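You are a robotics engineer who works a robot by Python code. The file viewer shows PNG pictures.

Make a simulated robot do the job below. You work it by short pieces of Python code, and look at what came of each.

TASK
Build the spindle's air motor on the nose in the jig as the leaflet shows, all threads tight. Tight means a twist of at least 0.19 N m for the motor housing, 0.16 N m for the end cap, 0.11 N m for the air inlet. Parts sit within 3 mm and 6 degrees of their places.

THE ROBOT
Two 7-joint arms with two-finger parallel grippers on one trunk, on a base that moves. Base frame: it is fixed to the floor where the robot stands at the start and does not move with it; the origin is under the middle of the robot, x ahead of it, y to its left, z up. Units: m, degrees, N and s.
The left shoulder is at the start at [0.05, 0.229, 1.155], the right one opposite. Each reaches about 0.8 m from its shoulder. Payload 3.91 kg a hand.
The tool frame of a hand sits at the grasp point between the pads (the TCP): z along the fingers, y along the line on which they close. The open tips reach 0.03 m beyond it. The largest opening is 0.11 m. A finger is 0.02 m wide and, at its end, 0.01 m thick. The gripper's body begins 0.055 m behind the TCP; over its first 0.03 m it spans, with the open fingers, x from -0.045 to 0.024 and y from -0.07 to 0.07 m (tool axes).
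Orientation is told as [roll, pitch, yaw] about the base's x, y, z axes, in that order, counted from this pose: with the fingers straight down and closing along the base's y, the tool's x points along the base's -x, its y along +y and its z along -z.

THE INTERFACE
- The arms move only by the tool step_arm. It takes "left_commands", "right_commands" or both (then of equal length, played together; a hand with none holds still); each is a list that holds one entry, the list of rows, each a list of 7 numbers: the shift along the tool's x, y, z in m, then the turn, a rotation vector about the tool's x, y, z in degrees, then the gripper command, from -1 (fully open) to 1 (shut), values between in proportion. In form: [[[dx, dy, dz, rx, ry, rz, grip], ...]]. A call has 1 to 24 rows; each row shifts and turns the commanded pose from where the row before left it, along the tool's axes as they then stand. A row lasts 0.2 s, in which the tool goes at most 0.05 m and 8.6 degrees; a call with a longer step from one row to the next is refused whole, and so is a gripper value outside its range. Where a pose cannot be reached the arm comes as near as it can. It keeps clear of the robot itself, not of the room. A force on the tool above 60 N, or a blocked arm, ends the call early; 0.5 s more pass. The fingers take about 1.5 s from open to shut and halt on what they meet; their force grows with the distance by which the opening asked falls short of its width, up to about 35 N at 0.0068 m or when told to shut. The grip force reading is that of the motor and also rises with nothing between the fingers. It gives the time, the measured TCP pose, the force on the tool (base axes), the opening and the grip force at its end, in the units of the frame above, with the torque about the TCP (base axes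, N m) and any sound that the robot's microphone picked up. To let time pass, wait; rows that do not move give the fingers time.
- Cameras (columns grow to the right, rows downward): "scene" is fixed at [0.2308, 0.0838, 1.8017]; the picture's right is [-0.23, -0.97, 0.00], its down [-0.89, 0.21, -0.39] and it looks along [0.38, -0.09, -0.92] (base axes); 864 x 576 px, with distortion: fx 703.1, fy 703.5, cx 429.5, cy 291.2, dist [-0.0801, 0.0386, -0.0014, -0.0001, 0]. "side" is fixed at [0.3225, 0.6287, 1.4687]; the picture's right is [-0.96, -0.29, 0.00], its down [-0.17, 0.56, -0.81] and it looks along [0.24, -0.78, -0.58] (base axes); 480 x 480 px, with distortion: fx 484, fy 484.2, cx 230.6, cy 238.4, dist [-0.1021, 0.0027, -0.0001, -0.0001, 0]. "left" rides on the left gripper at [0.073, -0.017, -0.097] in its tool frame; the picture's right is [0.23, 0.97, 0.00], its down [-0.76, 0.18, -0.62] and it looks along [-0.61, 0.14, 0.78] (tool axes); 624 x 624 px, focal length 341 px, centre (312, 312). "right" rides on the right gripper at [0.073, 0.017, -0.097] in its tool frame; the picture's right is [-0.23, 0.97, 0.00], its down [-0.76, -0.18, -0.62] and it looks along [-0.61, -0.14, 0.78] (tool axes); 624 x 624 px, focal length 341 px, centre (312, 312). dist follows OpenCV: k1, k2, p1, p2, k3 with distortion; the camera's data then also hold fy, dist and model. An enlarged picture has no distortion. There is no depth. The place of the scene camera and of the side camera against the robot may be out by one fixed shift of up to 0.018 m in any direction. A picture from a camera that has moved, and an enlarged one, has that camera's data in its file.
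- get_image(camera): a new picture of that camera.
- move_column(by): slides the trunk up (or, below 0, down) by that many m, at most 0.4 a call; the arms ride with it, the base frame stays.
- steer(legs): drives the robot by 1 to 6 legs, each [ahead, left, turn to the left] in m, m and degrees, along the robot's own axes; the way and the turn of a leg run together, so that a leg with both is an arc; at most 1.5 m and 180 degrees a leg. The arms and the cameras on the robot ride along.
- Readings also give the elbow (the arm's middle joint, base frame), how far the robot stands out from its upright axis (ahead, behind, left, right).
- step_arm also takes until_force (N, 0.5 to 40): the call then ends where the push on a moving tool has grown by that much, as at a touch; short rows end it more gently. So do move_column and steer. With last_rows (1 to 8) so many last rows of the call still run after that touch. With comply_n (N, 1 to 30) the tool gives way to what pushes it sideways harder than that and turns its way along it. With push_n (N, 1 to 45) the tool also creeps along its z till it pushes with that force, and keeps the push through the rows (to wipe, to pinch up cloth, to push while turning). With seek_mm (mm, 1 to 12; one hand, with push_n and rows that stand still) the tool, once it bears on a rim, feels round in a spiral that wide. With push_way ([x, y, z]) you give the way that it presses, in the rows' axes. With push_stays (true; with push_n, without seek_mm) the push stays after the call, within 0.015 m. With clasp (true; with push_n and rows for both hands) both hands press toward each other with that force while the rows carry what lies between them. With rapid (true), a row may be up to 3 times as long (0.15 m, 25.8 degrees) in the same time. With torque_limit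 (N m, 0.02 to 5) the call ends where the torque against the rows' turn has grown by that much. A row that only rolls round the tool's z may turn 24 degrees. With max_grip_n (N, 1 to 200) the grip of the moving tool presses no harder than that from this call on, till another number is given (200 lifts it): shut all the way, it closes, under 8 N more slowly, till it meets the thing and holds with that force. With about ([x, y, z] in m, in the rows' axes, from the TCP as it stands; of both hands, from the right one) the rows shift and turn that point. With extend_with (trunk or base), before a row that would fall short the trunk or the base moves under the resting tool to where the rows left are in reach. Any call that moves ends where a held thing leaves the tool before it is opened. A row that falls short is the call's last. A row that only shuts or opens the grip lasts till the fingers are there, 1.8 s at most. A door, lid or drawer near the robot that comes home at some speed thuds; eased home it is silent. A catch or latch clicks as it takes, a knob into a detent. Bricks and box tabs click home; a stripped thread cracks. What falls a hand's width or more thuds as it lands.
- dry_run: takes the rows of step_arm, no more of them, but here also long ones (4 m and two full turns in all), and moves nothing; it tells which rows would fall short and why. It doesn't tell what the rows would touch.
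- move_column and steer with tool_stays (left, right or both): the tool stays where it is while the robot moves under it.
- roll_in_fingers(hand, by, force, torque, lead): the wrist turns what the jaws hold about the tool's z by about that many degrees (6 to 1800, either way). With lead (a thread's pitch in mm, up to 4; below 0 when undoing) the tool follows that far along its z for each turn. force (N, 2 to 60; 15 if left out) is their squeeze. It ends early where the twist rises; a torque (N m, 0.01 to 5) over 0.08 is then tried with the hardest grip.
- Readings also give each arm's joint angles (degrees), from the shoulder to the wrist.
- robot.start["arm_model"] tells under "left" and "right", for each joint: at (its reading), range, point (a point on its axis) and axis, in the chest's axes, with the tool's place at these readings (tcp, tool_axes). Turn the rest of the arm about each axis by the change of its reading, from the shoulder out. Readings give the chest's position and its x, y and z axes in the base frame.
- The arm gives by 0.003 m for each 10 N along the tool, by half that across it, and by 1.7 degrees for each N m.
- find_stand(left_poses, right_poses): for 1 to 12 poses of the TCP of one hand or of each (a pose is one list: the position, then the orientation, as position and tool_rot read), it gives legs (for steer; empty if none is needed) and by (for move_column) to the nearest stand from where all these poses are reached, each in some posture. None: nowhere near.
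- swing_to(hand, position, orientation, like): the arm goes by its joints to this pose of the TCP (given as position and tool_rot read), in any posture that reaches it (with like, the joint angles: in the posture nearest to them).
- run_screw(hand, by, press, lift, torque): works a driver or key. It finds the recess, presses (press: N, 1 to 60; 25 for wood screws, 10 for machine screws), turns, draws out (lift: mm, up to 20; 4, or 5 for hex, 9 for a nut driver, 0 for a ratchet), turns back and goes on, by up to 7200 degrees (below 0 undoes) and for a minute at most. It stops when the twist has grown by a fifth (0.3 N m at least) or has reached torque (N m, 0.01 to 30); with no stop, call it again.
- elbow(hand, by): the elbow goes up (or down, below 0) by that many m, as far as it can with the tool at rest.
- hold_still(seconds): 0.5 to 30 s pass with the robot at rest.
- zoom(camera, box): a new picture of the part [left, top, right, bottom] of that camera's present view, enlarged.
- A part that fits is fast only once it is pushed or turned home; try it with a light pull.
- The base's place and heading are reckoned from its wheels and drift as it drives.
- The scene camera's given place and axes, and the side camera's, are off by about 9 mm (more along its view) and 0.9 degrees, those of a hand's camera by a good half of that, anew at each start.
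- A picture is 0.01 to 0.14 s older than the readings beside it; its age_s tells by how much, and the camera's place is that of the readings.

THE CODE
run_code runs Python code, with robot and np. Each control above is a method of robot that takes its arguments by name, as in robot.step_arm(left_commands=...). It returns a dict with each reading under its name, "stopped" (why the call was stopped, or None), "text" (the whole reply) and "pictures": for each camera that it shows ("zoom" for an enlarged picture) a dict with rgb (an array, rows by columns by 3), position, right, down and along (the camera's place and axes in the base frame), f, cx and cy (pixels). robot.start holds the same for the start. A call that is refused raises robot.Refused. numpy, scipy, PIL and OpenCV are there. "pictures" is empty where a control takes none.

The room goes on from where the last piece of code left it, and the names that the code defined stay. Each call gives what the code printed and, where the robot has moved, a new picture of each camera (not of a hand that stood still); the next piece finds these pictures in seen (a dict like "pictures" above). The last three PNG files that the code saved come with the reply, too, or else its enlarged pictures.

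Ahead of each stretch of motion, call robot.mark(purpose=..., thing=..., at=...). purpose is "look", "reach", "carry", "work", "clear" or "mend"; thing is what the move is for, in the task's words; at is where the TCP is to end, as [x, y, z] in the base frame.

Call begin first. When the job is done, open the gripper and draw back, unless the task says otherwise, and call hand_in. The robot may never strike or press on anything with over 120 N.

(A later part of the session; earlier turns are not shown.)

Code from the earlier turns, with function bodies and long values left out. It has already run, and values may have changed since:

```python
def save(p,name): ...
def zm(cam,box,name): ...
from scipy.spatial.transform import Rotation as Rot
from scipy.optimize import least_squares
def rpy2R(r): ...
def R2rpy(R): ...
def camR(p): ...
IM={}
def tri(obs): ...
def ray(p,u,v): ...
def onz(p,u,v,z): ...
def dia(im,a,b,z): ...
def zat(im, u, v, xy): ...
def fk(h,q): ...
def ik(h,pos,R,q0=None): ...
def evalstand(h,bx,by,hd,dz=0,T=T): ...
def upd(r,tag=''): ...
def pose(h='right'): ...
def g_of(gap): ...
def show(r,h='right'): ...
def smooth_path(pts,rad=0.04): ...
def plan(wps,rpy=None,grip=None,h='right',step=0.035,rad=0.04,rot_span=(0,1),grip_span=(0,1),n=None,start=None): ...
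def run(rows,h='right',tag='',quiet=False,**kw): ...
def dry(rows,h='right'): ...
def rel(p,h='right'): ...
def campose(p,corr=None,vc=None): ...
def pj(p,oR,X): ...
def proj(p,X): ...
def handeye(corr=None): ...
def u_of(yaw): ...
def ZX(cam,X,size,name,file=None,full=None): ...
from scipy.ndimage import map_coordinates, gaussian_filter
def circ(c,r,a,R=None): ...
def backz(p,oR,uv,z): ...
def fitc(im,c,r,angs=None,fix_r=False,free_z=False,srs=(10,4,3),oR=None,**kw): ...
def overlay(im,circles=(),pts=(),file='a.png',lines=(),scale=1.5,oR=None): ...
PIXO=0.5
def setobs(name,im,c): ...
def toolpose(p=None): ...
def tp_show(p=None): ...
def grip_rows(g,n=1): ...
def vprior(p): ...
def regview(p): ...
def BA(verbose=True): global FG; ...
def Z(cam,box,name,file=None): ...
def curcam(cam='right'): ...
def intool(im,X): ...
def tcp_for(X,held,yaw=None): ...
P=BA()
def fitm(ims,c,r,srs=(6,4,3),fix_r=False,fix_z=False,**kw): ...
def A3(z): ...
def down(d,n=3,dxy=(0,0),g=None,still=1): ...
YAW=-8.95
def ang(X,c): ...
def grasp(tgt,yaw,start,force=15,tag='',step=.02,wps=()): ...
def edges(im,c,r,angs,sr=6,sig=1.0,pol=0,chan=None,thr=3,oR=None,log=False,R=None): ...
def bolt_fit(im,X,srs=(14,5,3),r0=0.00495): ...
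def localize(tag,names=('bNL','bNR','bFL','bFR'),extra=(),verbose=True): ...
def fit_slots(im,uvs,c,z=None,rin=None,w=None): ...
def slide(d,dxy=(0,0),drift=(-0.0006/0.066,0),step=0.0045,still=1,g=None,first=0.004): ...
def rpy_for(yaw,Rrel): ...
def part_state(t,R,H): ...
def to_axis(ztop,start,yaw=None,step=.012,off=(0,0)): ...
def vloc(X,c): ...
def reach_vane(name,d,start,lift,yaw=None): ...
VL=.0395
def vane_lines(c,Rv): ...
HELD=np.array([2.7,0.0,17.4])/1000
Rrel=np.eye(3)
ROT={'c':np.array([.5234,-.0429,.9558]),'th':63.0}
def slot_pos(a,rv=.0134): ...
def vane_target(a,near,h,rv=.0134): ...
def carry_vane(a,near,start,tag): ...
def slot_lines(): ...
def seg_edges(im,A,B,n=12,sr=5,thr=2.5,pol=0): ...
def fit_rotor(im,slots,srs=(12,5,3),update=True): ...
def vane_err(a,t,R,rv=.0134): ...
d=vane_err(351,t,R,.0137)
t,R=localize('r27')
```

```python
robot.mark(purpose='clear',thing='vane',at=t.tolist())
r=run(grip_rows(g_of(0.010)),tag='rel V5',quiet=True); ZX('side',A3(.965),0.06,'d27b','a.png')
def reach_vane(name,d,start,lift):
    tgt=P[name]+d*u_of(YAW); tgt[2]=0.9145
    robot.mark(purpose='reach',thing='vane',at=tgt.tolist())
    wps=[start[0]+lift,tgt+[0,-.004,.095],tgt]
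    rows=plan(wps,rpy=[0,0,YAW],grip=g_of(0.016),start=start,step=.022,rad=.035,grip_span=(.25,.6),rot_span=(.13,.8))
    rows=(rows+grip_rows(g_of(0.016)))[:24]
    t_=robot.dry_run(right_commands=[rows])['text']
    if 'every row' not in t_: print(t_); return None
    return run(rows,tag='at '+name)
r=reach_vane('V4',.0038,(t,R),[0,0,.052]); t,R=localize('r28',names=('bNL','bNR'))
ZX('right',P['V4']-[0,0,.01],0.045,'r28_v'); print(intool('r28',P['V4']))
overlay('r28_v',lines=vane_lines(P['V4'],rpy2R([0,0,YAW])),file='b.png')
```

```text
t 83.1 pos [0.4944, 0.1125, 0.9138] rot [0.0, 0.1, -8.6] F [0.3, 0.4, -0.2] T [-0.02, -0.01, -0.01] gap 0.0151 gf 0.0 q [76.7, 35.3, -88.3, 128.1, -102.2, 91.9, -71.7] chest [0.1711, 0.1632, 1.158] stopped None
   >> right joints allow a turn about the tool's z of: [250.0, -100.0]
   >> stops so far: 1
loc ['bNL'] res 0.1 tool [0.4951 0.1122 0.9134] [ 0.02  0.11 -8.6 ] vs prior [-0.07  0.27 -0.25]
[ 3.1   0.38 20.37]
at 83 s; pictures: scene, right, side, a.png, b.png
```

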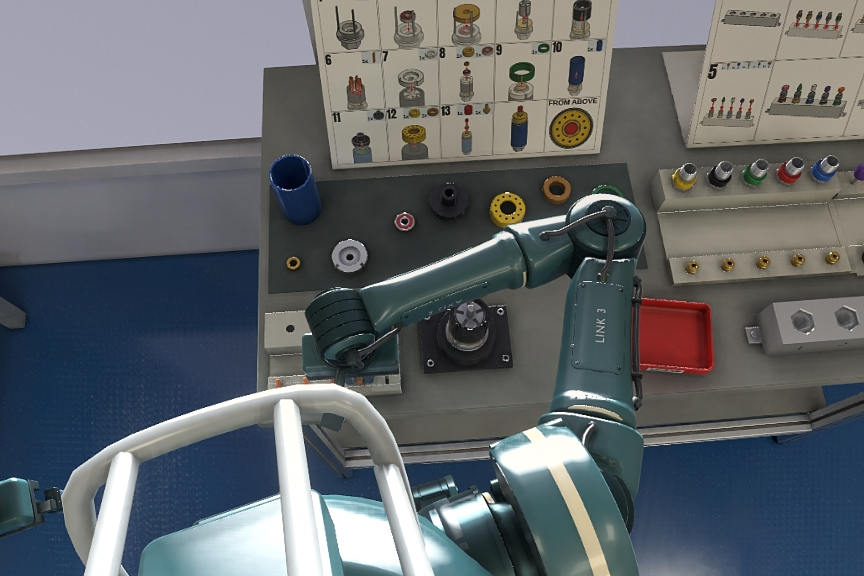

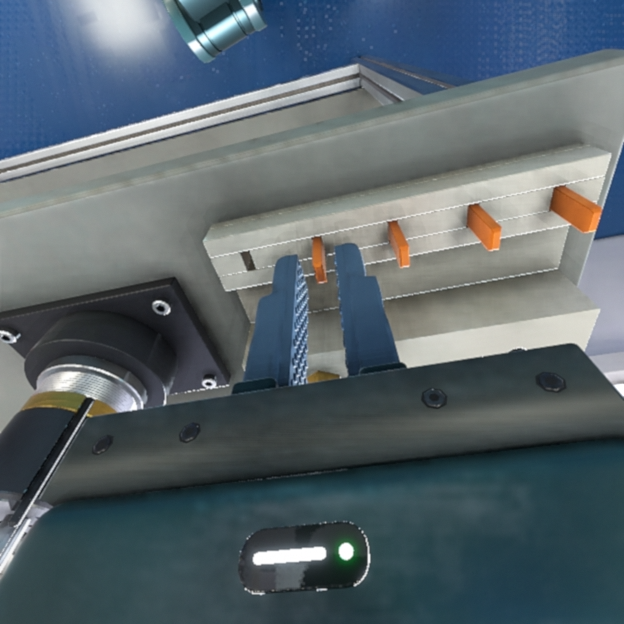

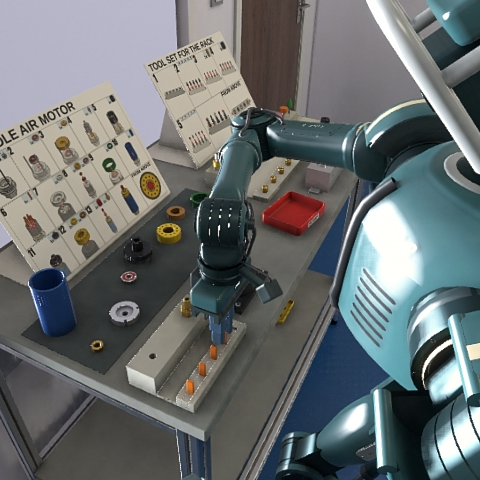

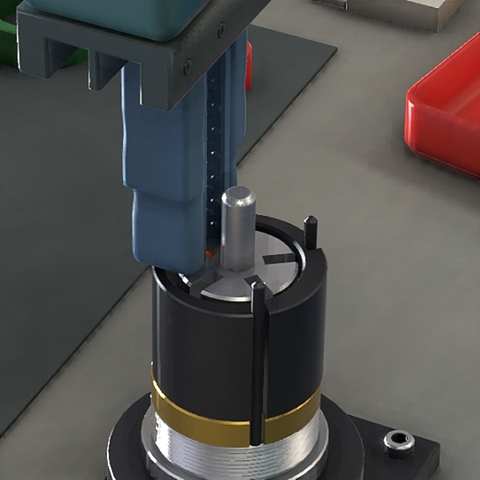

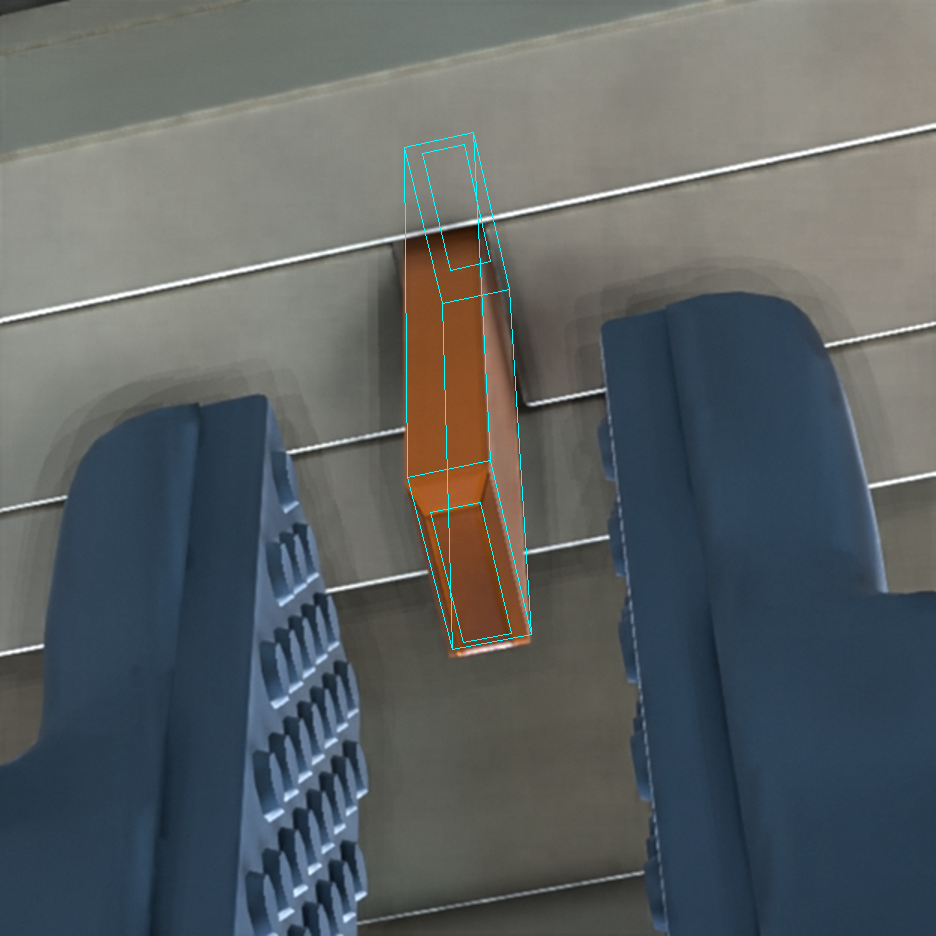

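```python
def close_vane(name,tag):
    r=run(grip_rows(1),tag='close '+name,max_grip_n=15); t,R=localize(tag,names=('bNL','bNR'),verbose=False); return t,R
h=intool('r28',P['V4'])
t,R=close_vane('V4','r29'); HELD=np.array([h[0]-.2,0,h[2]-.3])/1000; print(HELD)
def look_vane(a,tag,slots):
    t,R=localize('r'+tag)
    ZX('right',A3(.958),0.06,'r%s_v'%tag); ZX('side',A3(.965),0.06,'d'+tag)
    if slots: fit_rotor('r%s_v'%tag,slots)
    L=vane_lines(t+R@HELD,R@Rrel)+slot_lines(); overlay('r%s_v'%tag,lines=L,file='a.png'); overlay('d'+tag,lines=L,file='b.png',scale=2.4)
    return t,R
r=carry_vane(279,True,(t,R),'hover V4'); t,R=look_vane(279,'30',[63,135,207]); d=vane_err(279,t,R,.0136)
```

```text
t 84.1 pos [0.4947, 0.1112, 0.9158] rot [0.0, 0.1, -8.6] F [-0.5, -0.1, 0.1] T [-0.01, -0.02, -0.01] gap 0.0031 gf 14.7 q [76.7, 35.3, -88.2, 128.2, -102.1, 92.0, -71.7] chest [0.1711, 0.1632, 1.158] stopped None
   >> right joints allow a turn about the tool's z of: [250.0, -100.0]
   >> stops so far: 1
[0.0029 0.     0.0201]
t 88.4 pos [0.5264, -0.0609, 1.0268] rot [0.5, -0.1, -81.2] F [0.4, -4.9, 15.1] T [0.0, 0.02, 0.02] gap 0.0037 gf 15.5 q [85.9, 71.5, -72.4, 133.0, -82.0, 100.8, -29.6] chest [0.1714, 0.1634, 1.1595] stopped None
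   >> right joints allow a turn about the tool's z of: [200.0, -140.0]
   >> stops so far: 1
  skip bFR 5.51 0.025 16
loc ['bNL', 'bNR', 'bFL'] res 0.2 tool [ 0.526  -0.0606  1.0269] [  0.48  -0.08 -81.19] vs prior [-0.18 -0.14  0.09]
rotor [  0.55  -0.36 955.8 ] 62.86 err 0.067 96
vane end: radial 1.23 tang 0.26 height 11.49 rpy [  0.48  -0.08 -81.19] slot 278.86 tips 0.9969
at 88 s; pictures: scene, right, side, a.png, b.png
```

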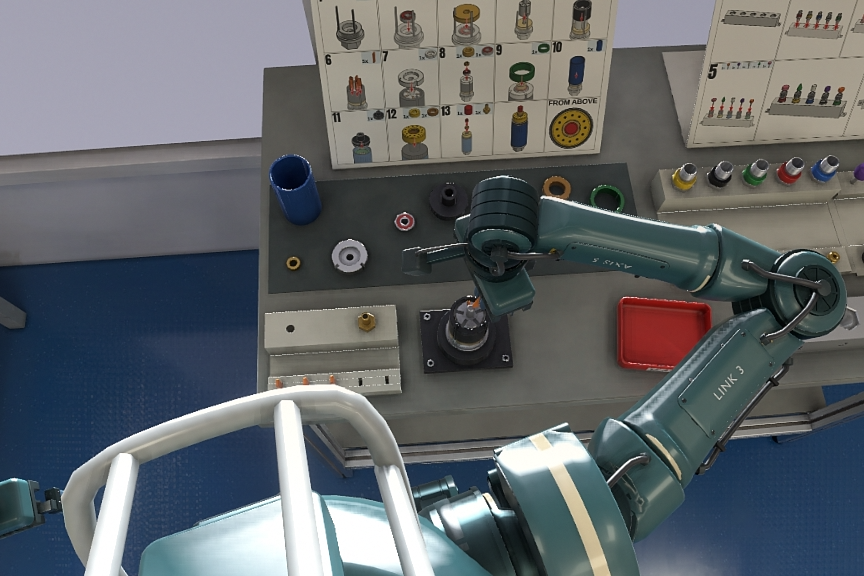

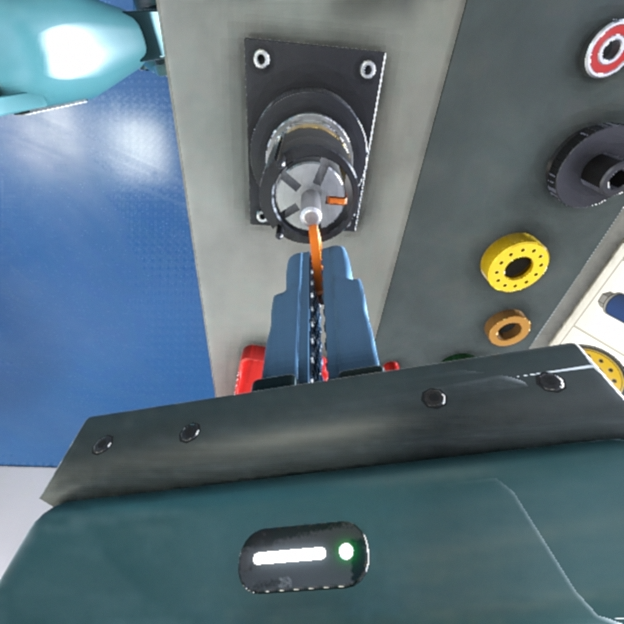

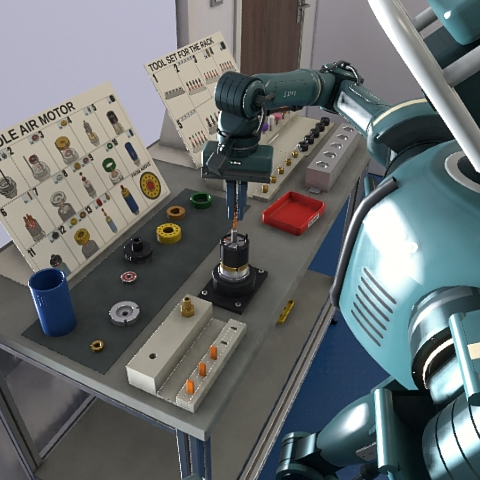

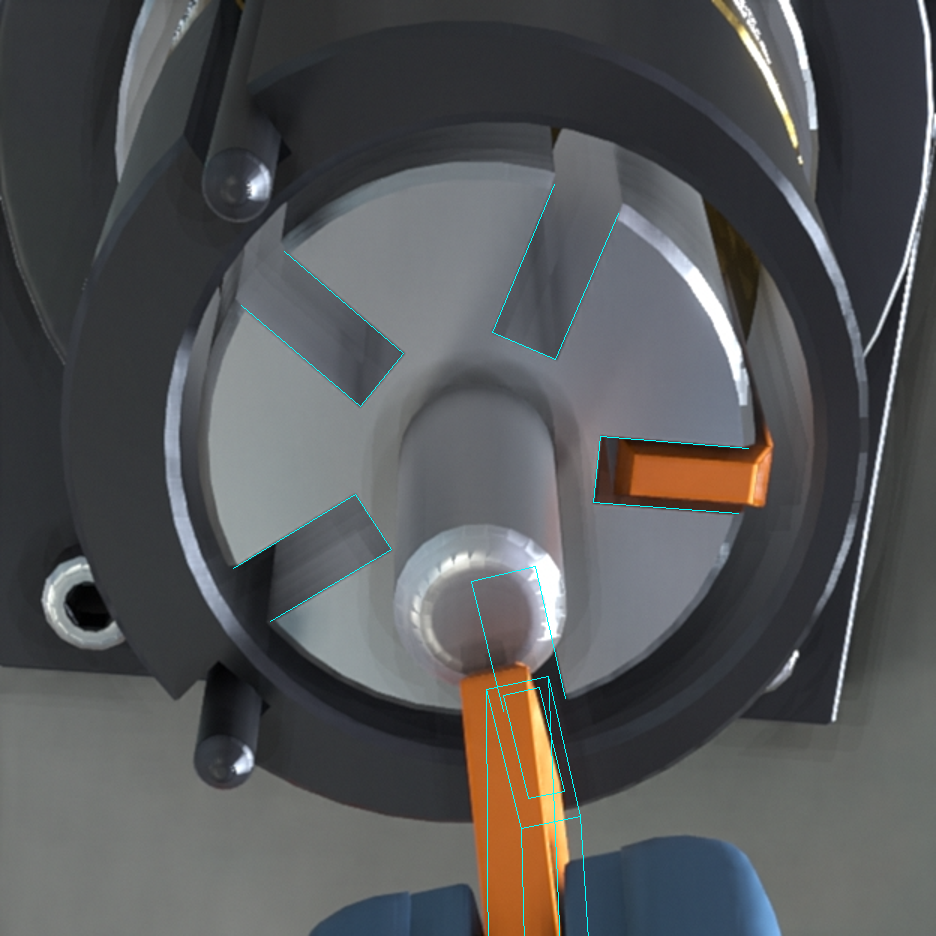

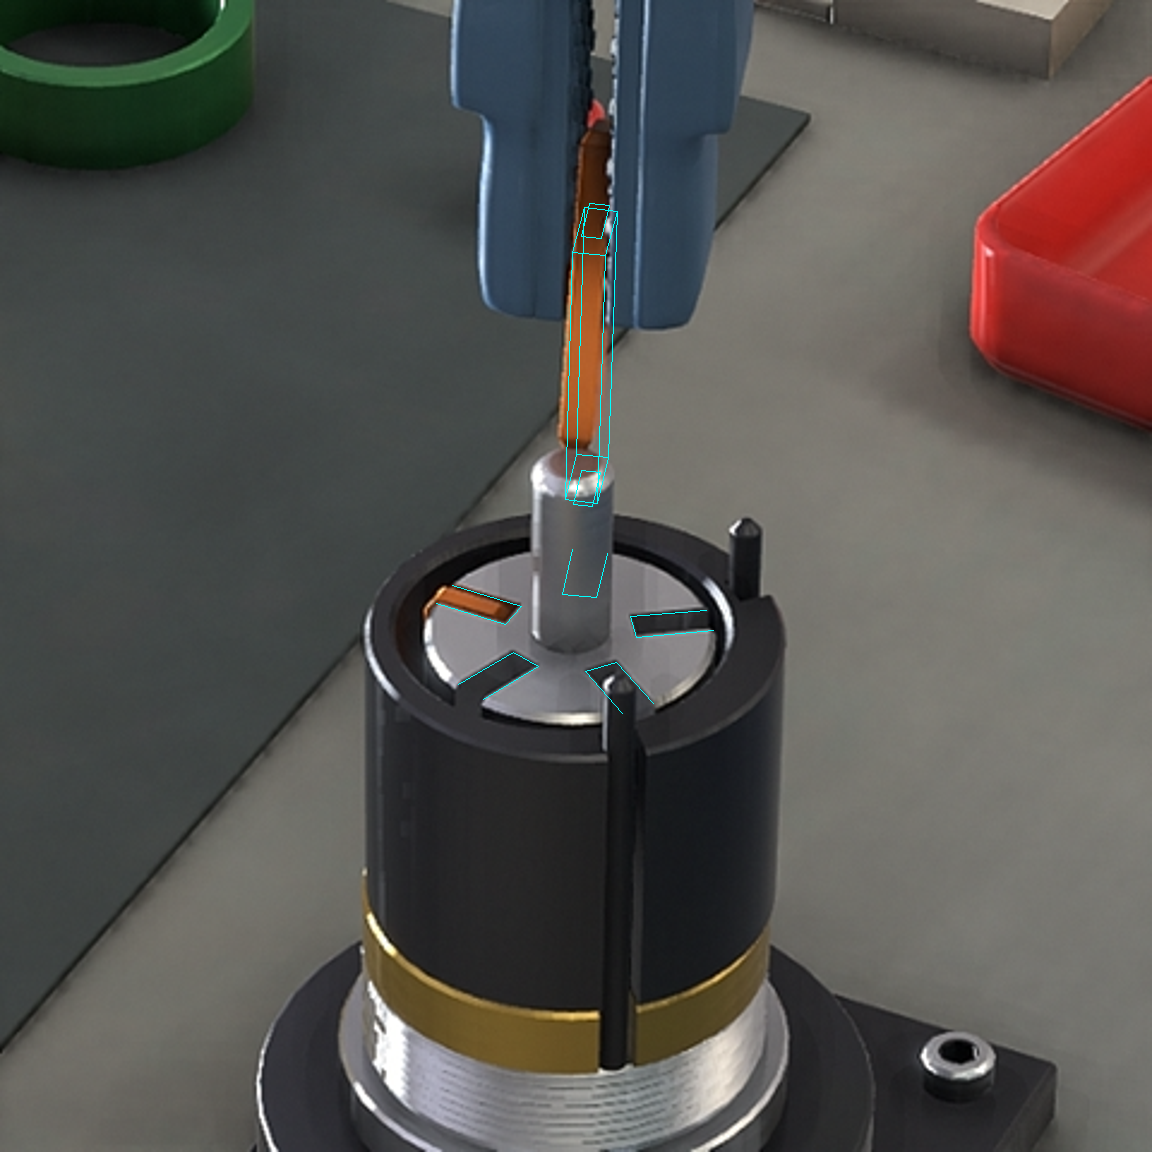

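```python
robot.mark(purpose='mend',thing='vane',at=(t+[0,0,.009]).tolist())
R_=pose()[1]; v=R_.T@np.array([0,0,0.005])
r=run([[*map(float,v),0,0,0,1.]]*3+grip_rows(1),tag='lift off shaft')
t,R=localize('r31')
ZX('right',t+R@[.003,0,.035],0.04,'r31_v','a.png'); ZX('side',t+R@[.003,0,.035],0.06,'d31','b.png'); ZX('scene',t+R@[.003,0,.04],0.06,'s31','c.png')
```

```text
t 89.4 pos [0.5262, -0.0593, 1.0366] rot [0.2, -0.1, -81.0] F [-0.5, 0.2, 0.6] T [-0.01, 0.03, 0.02] gap 0.0031 gf 14.6 q [87.0, 70.8, -71.4, 132.5, -80.1, 102.2, -29.1] chest [0.1723, 0.162, 1.1589] stopped None
   >> right joints allow a turn about the tool's z of: [200.0, -140.0]
   >> stops so far: 1
  skip bFR 4.83 0.066 7
loc ['bNL', 'bNR', 'bFL'] res 0.4 tool [ 0.5255 -0.0586  1.0363] [  0.17  -0.08 -80.99] vs prior [-0.8   0.04 -0.58]
at 89 s; pictures: scene, right, side, a.png, b.png, c.png
```

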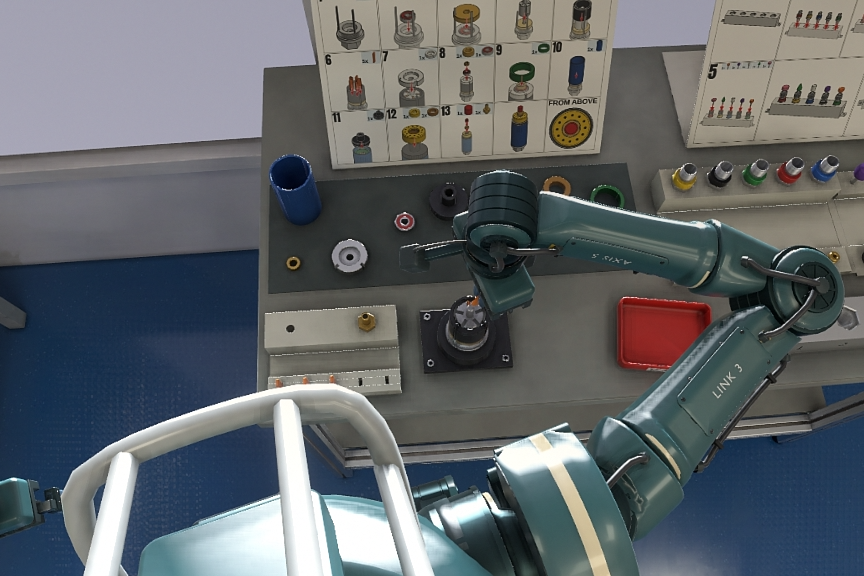

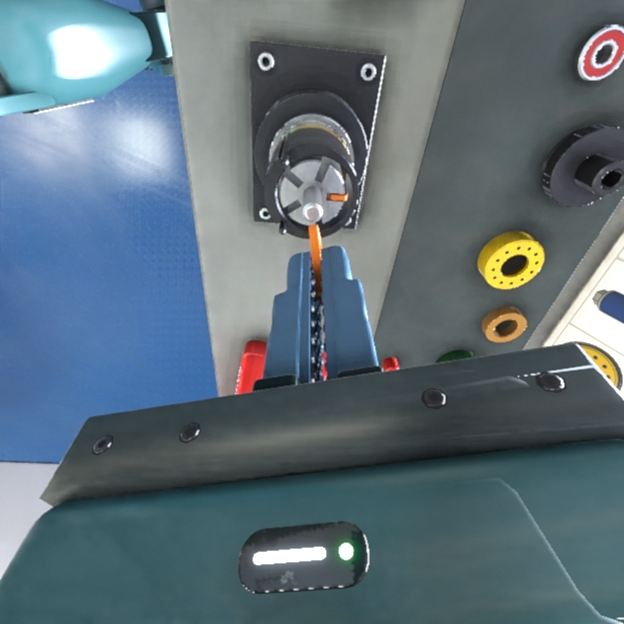

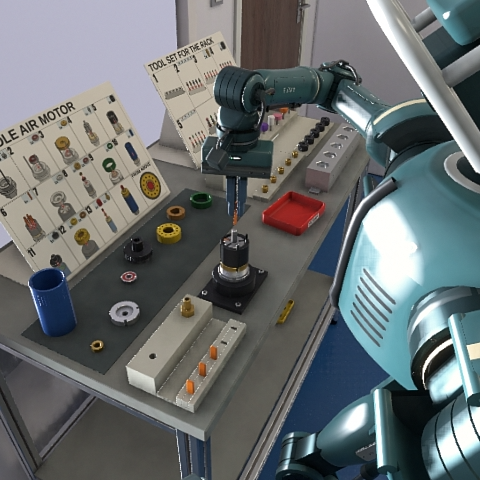

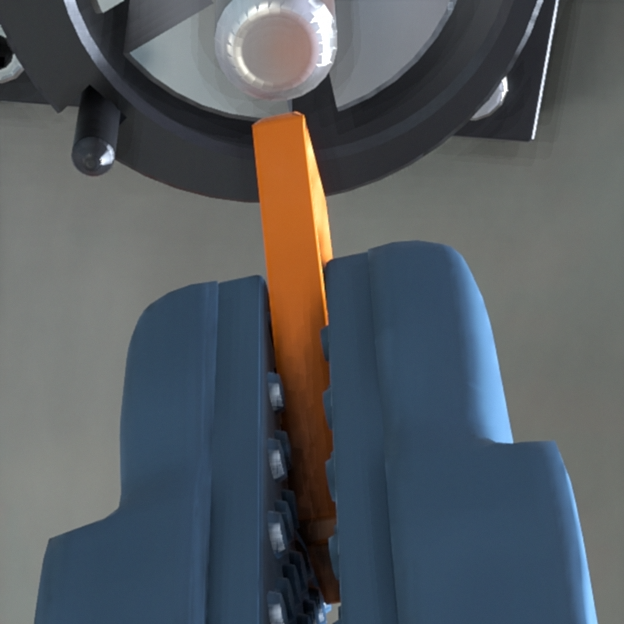

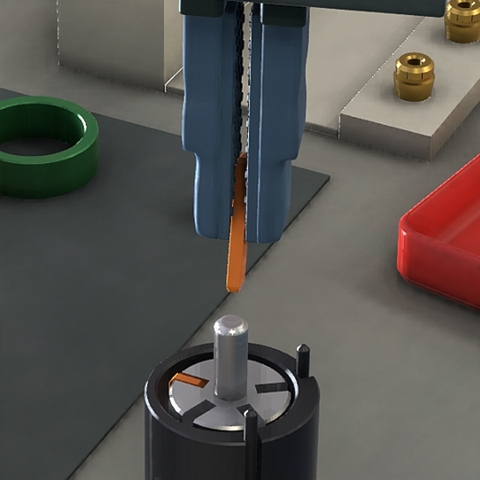

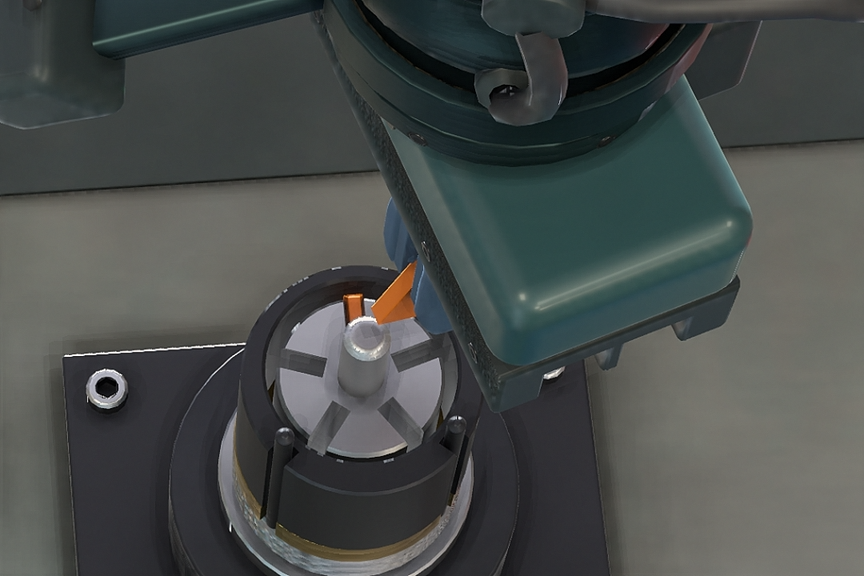

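```python
def Ry(a): return Rot.from_euler('y',a,degrees=True).as_matrix()
obs=[('r31_v',(.005,-.002,VL-.0015),(252,127)),('r31_v',(.005,.002,VL-.0015),(305,115)),('r31_v',(.005,-.002,.0015),(299,524)),('r31_v',(-.005,-.002,.0015),(326,603)),
     ('s31',(.005,.002,VL-.0015),(372,308)),('s31',(.005,-.002,VL-.0015),(376,320)),('d31',(.005,.002,VL-.0015),(226,286)),('d31',(.005,-.002,VL-.0015),(243,288))]
def res(x):
    return np.concatenate([proj(im,t+R@(np.array([x[0],x[3],x[1]])+Ry(x[2]*1000)@np.array(X)))[0]-uv for im,X,uv in obs]+[[x[3]/.0001]])
s=least_squares(res,[-.003,.012,.02,0],x_scale=.001,loss='soft_l1',f_scale=2); print(s.x*1000,s.fun.round(1))
HELD=np.array([s.x[0],0,s.x[1]]); Rrel=Ry(s.x[2]*1000); print('end',(HELD+Rrel@[0,0,VL])*1000)
L=vane_lines(t+R@HELD,R@Rrel); overlay('r31_v',lines=L,file='a.png'); overlay('d31',lines=L,file='b.png',scale=2.2); overlay('s31',lines=L,file='c.png',scale=1.4)
```

```text
[-3.8047  9.8701 22.3927  0.1966] [ 1.  -0.2 -1.1  0.7 -0.9  1.8 -0.6 -6.1 -1.4 -3.3  2.4  1.7  0.3  0.1 -3.  -0.7  2. ]
end [11.243   0.     46.3916]
at 89 s; pictures: a.png, b.png, c.png
```

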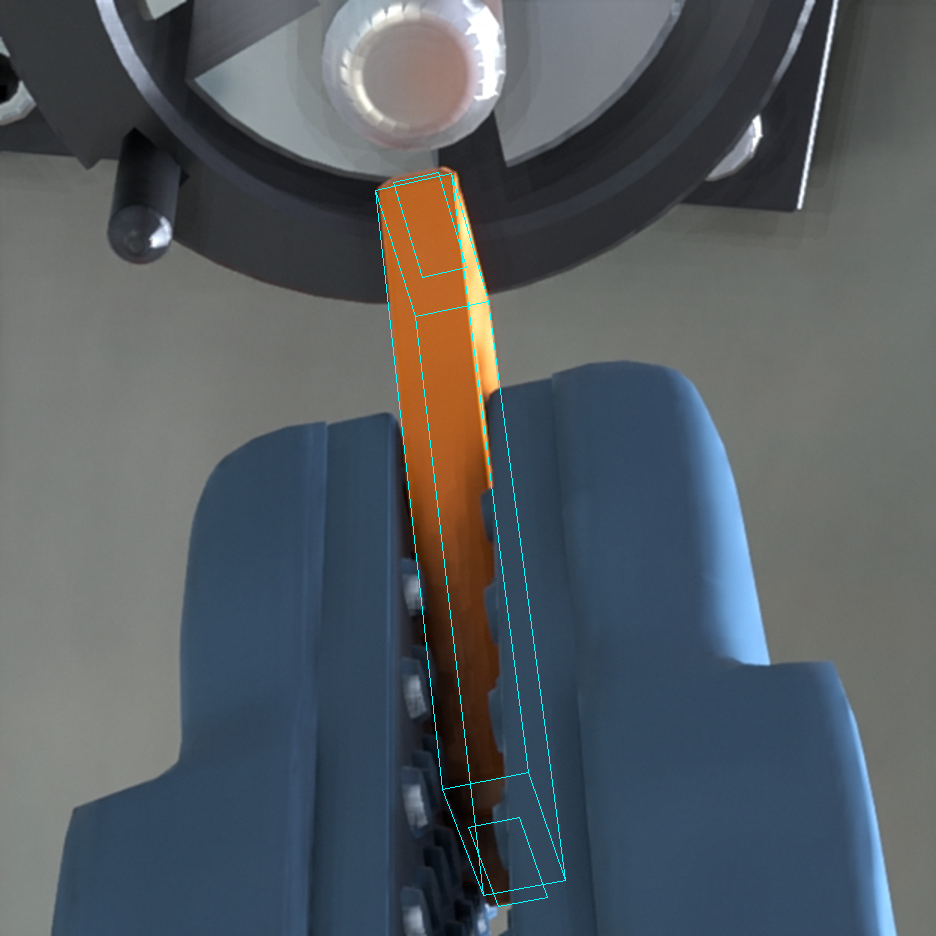

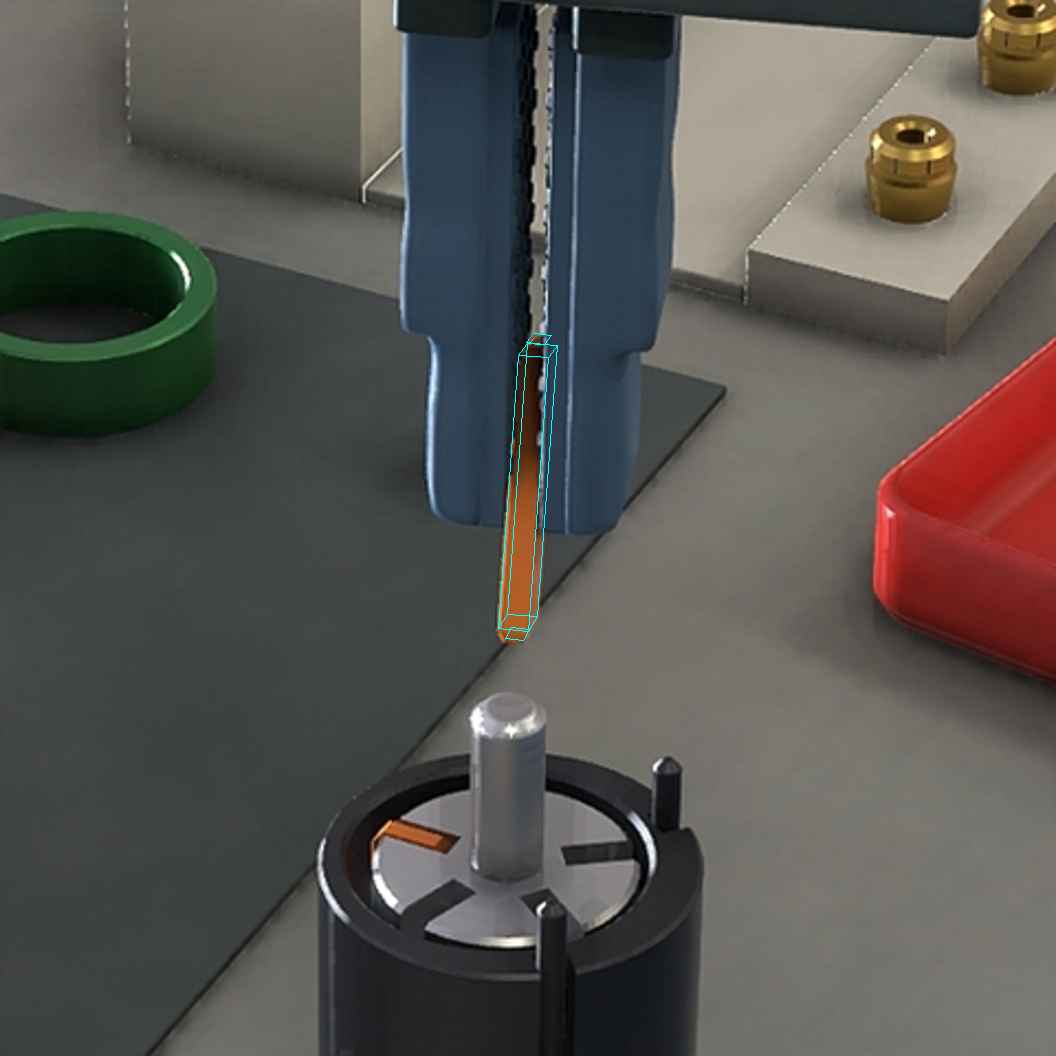

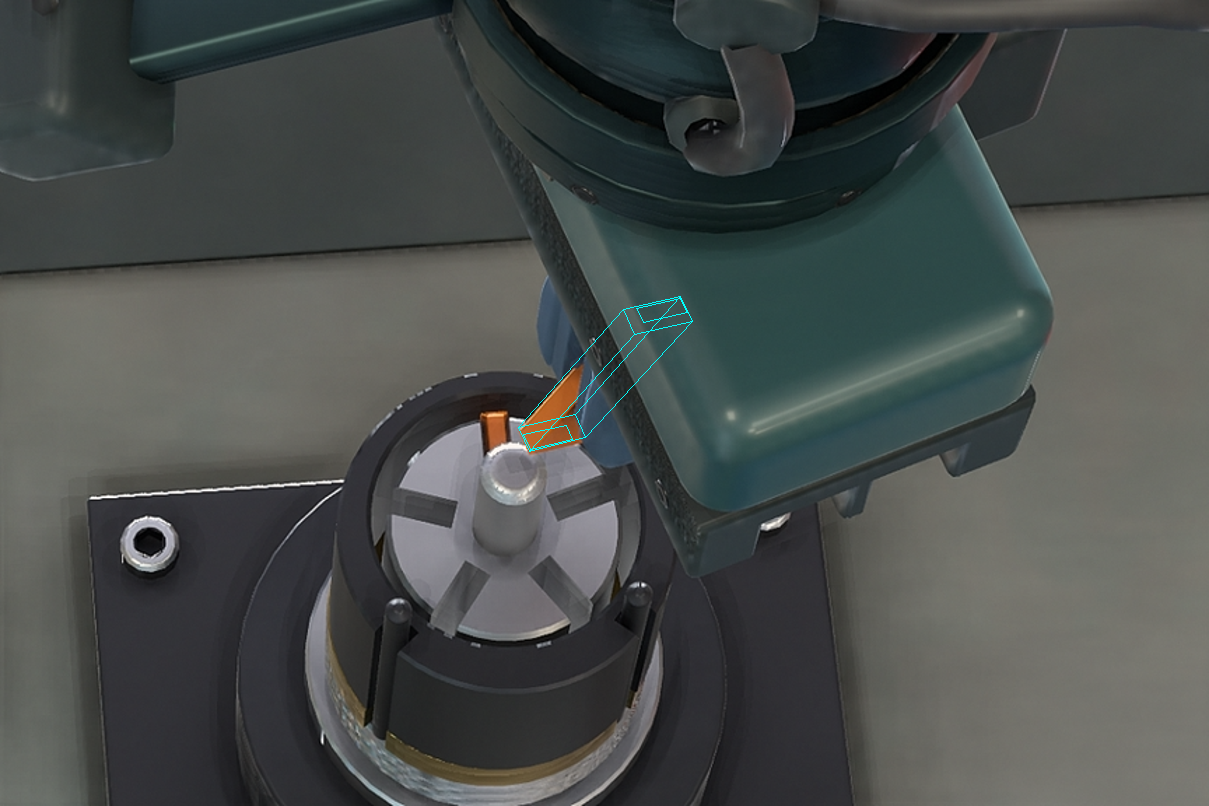

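```python
END=HELD+Rrel@[0,0,VL]
X,a=slot_pos(279,.014); yaw=a-360
Rt=rpy2R([0,0,yaw])@Ry(-14.4); print('vane axis',Rt@Rrel[:,2],'slot dir',u_of(a))
p1=X+[0,0,.033]-Rt@END; p2=X+[0,0,.005]-Rt@END
rows=plan([p1],rpy=R2rpy(Rt),start=(t,R),n=5); rows+=plan([p2],start=(p1,Rt),step=.012)+grip_rows(1)
t_=robot.dry_run(right_commands=[rows])['text']; print(t_)
if 'every row' in t_:
    robot.mark(purpose='mend',thing='vane into its rotor slot',at=(p2-[0,0,.017]).tolist())
    r=run(rows,tag='hover V4b',until_force=4); t,R=look_vane(279,'32',[63,135,207]); d=vane_err(279,t,R,.014)
    ZX('scene',A3(.965),0.06,'s32'); overlay('s32',lines=vane_lines(t+R@HELD,R@Rrel)+slot_lines(),file='c.png',scale=1.4)
```

```text
vane axis [-0.0214  0.1374 -0.9903] slot dir [ 0.154  -0.9881  0.    ]
every row is in reach
t 92.4 pos [0.5268, -0.057, 1.0091] rot [0.1, -14.1, -81.1] F [-0.4, -0.7, 0.2] T [-0.02, -0.01, -0.01] gap 0.0031 gf 14.1 q [94.1, 62.5, -86.7, 134.3, -88.8, 106.9, -20.6] chest [0.1723, 0.162, 1.1587] stopped None
   >> right joints allow a turn about the tool's z of: [190.0, -150.0]
   >> stops so far: 1
  skip bNR 4.94 0.022 36
  skip bFR 4.97 0.048 15
loc [] res None tool [ 0.5268 -0.0565  1.0085] [  0.11 -14.05 -81.07] vs prior [0. 0. 0.]
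rotor [  1.03  -0.74 955.8 ] 62.82 err 0.063 96
vane end: radial -0.41 tang 0.86 height 5.01 rpy [  0.11   8.34 -81.03] slot 278.82 tips 0.9785
at 92 s; pictures: scene, right, side, a.png, b.png, c.png
```

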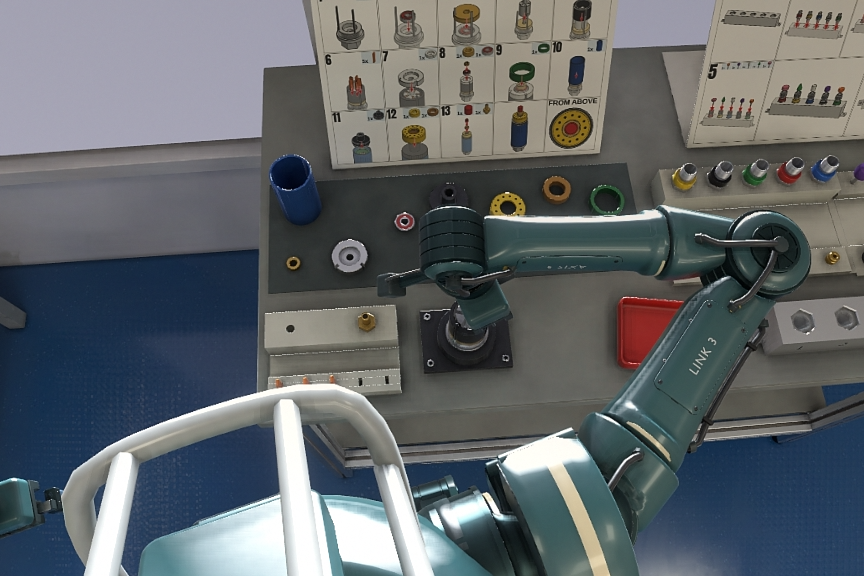

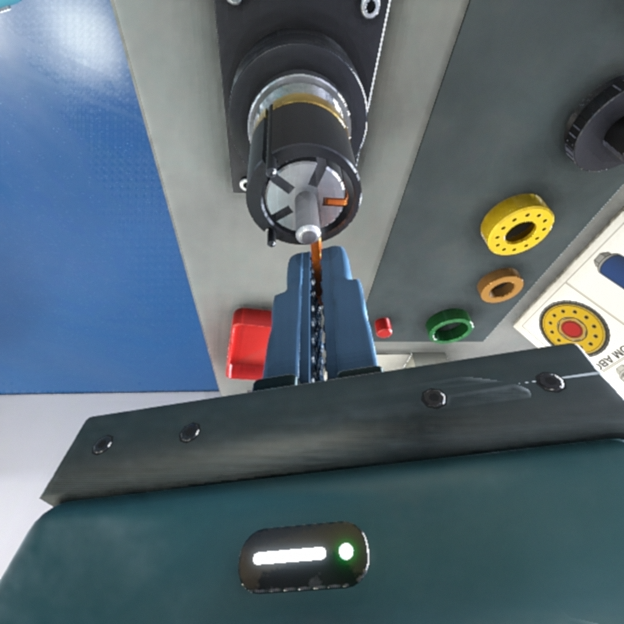

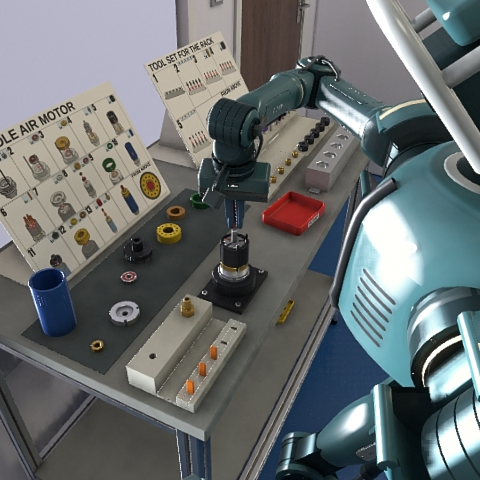

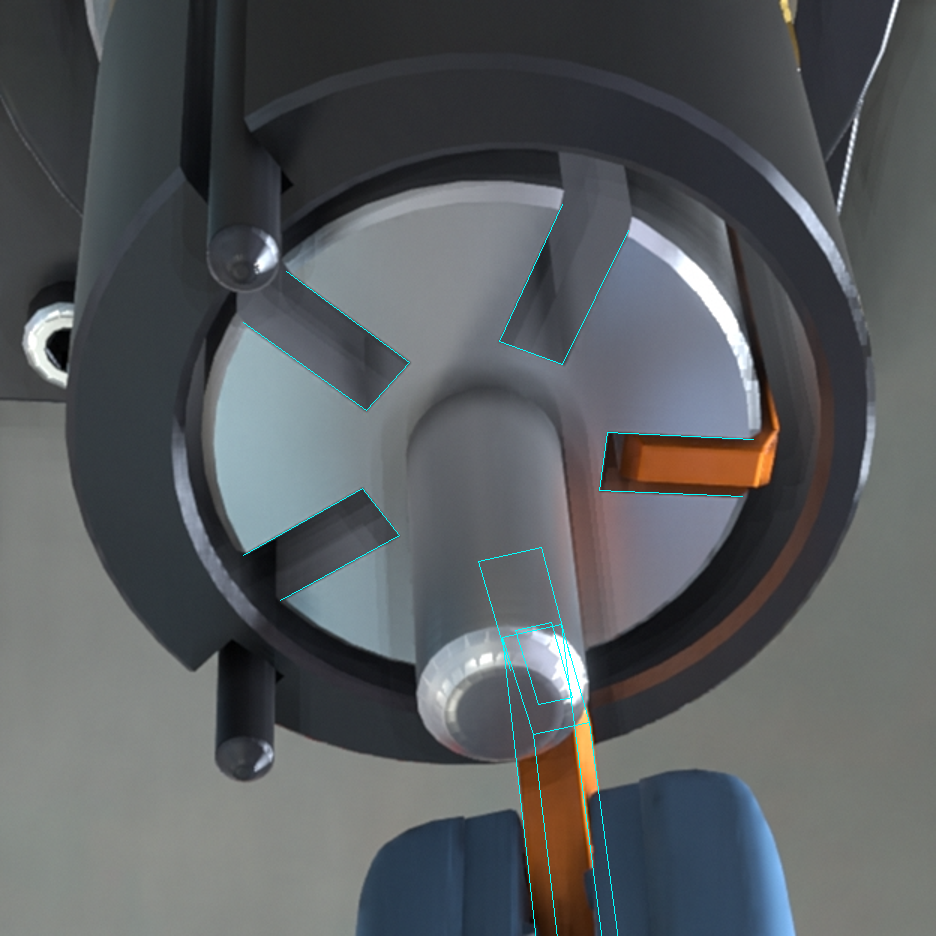

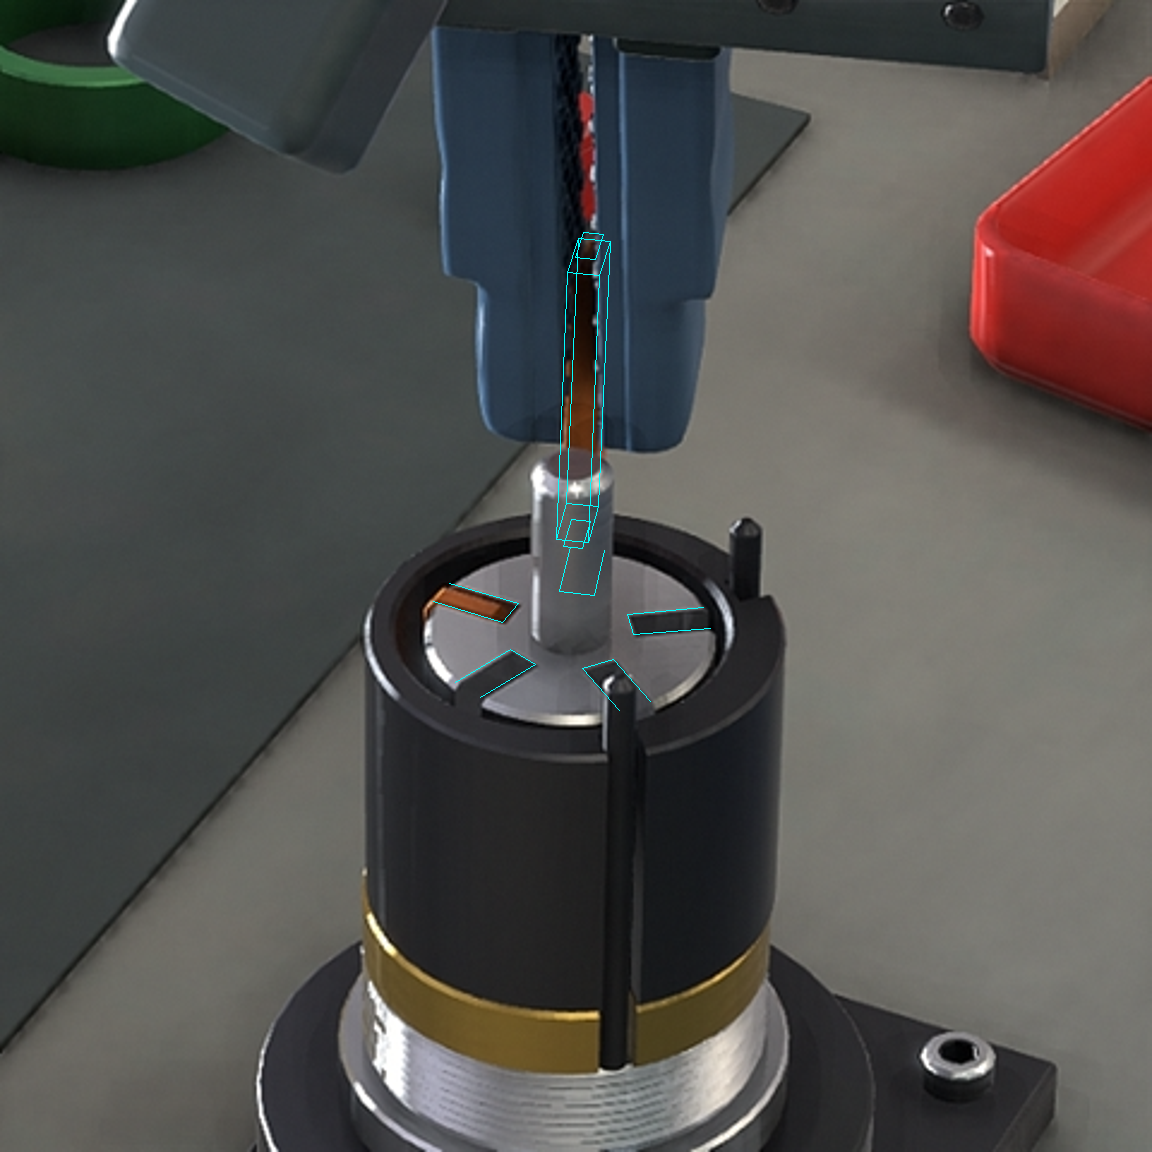

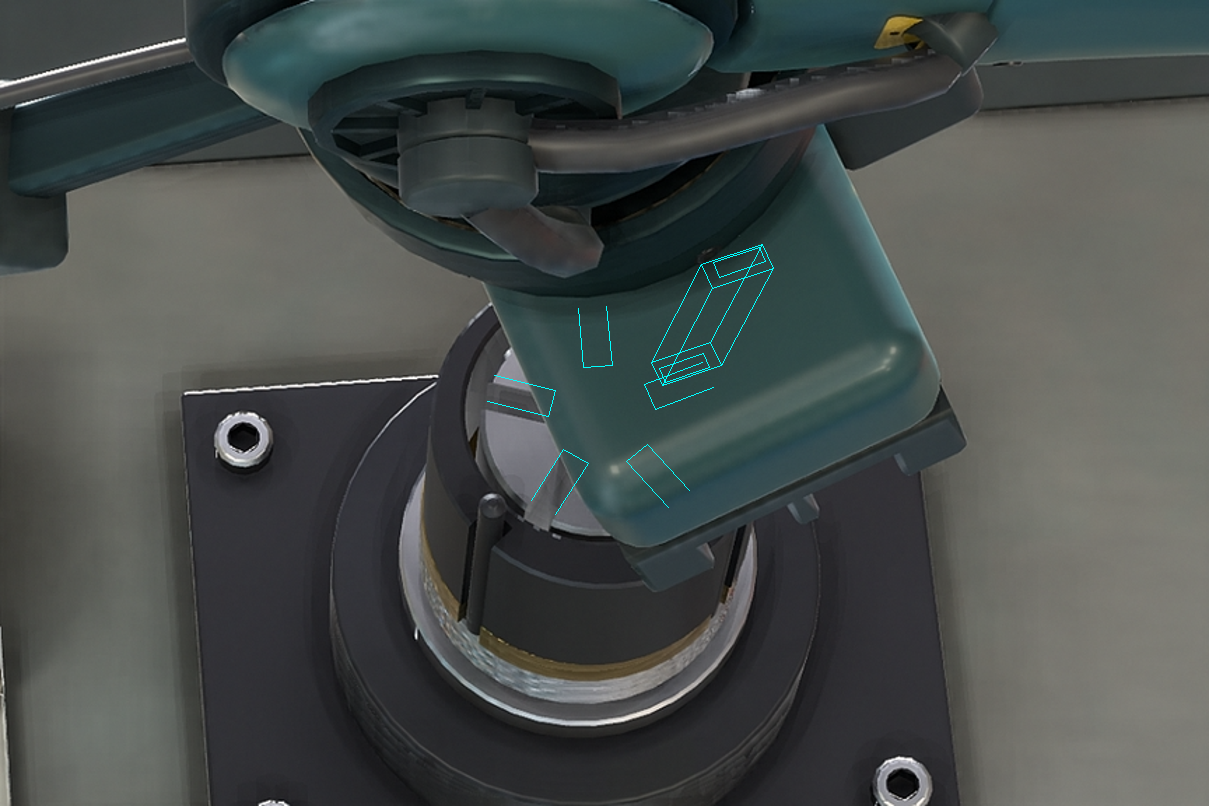

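```python
d=vane_err(279,t,R,.0136); u=u_of(278.8)
r=run(slide(0.017,-d[:2],drift=(-0.0008/0.06-.0003/.015*u[0],-.0003/.015*u[1]),first=.001,step=.0025),tag='ins V4',until_force=3)
t,R=look_vane(279,'33',[63,135,207]); d=vane_err(279,t,R,.0133)
```

```text
vane end: radial -0.01 tang 0.86 height 5.01 rpy [  0.11   8.34 -81.03] slot 278.82 tips 0.9785
t 94.6 pos [0.5235, -0.0586, 0.9908] rot [0.1, -14.2, -81.1] F [0.2, 0.0, 0.1] T [0.01, -0.02, 0.01] gap 0.0031 gf 14.5 q [91.7, 62.8, -88.1, 134.9, -92.1, 105.1, -20.3] chest [0.1722, 0.162, 1.1588] stopped None
   >> right joints allow a turn about the tool's z of: [190.0, -150.0]
   >> stops so far: 1
  skip bNR 4.95 0.028 38
  skip bFR 4.66 0.041 7
loc ['bFL'] res 0.0 tool [ 0.5249 -0.0565  0.9896] [  0.07 -14.17 -81.04] vs prior [-0.15  0.35 -0.1 ]
rotor [  0.3    0.02 955.8 ] 61.78 err 0.048 96
vane end: radial 0.95 tang -0.24 height -13.88 rpy [  0.07   8.23 -81.02] slot 277.78 tips 0.9596
at 95 s; pictures: scene, right, side, a.png, b.png
```

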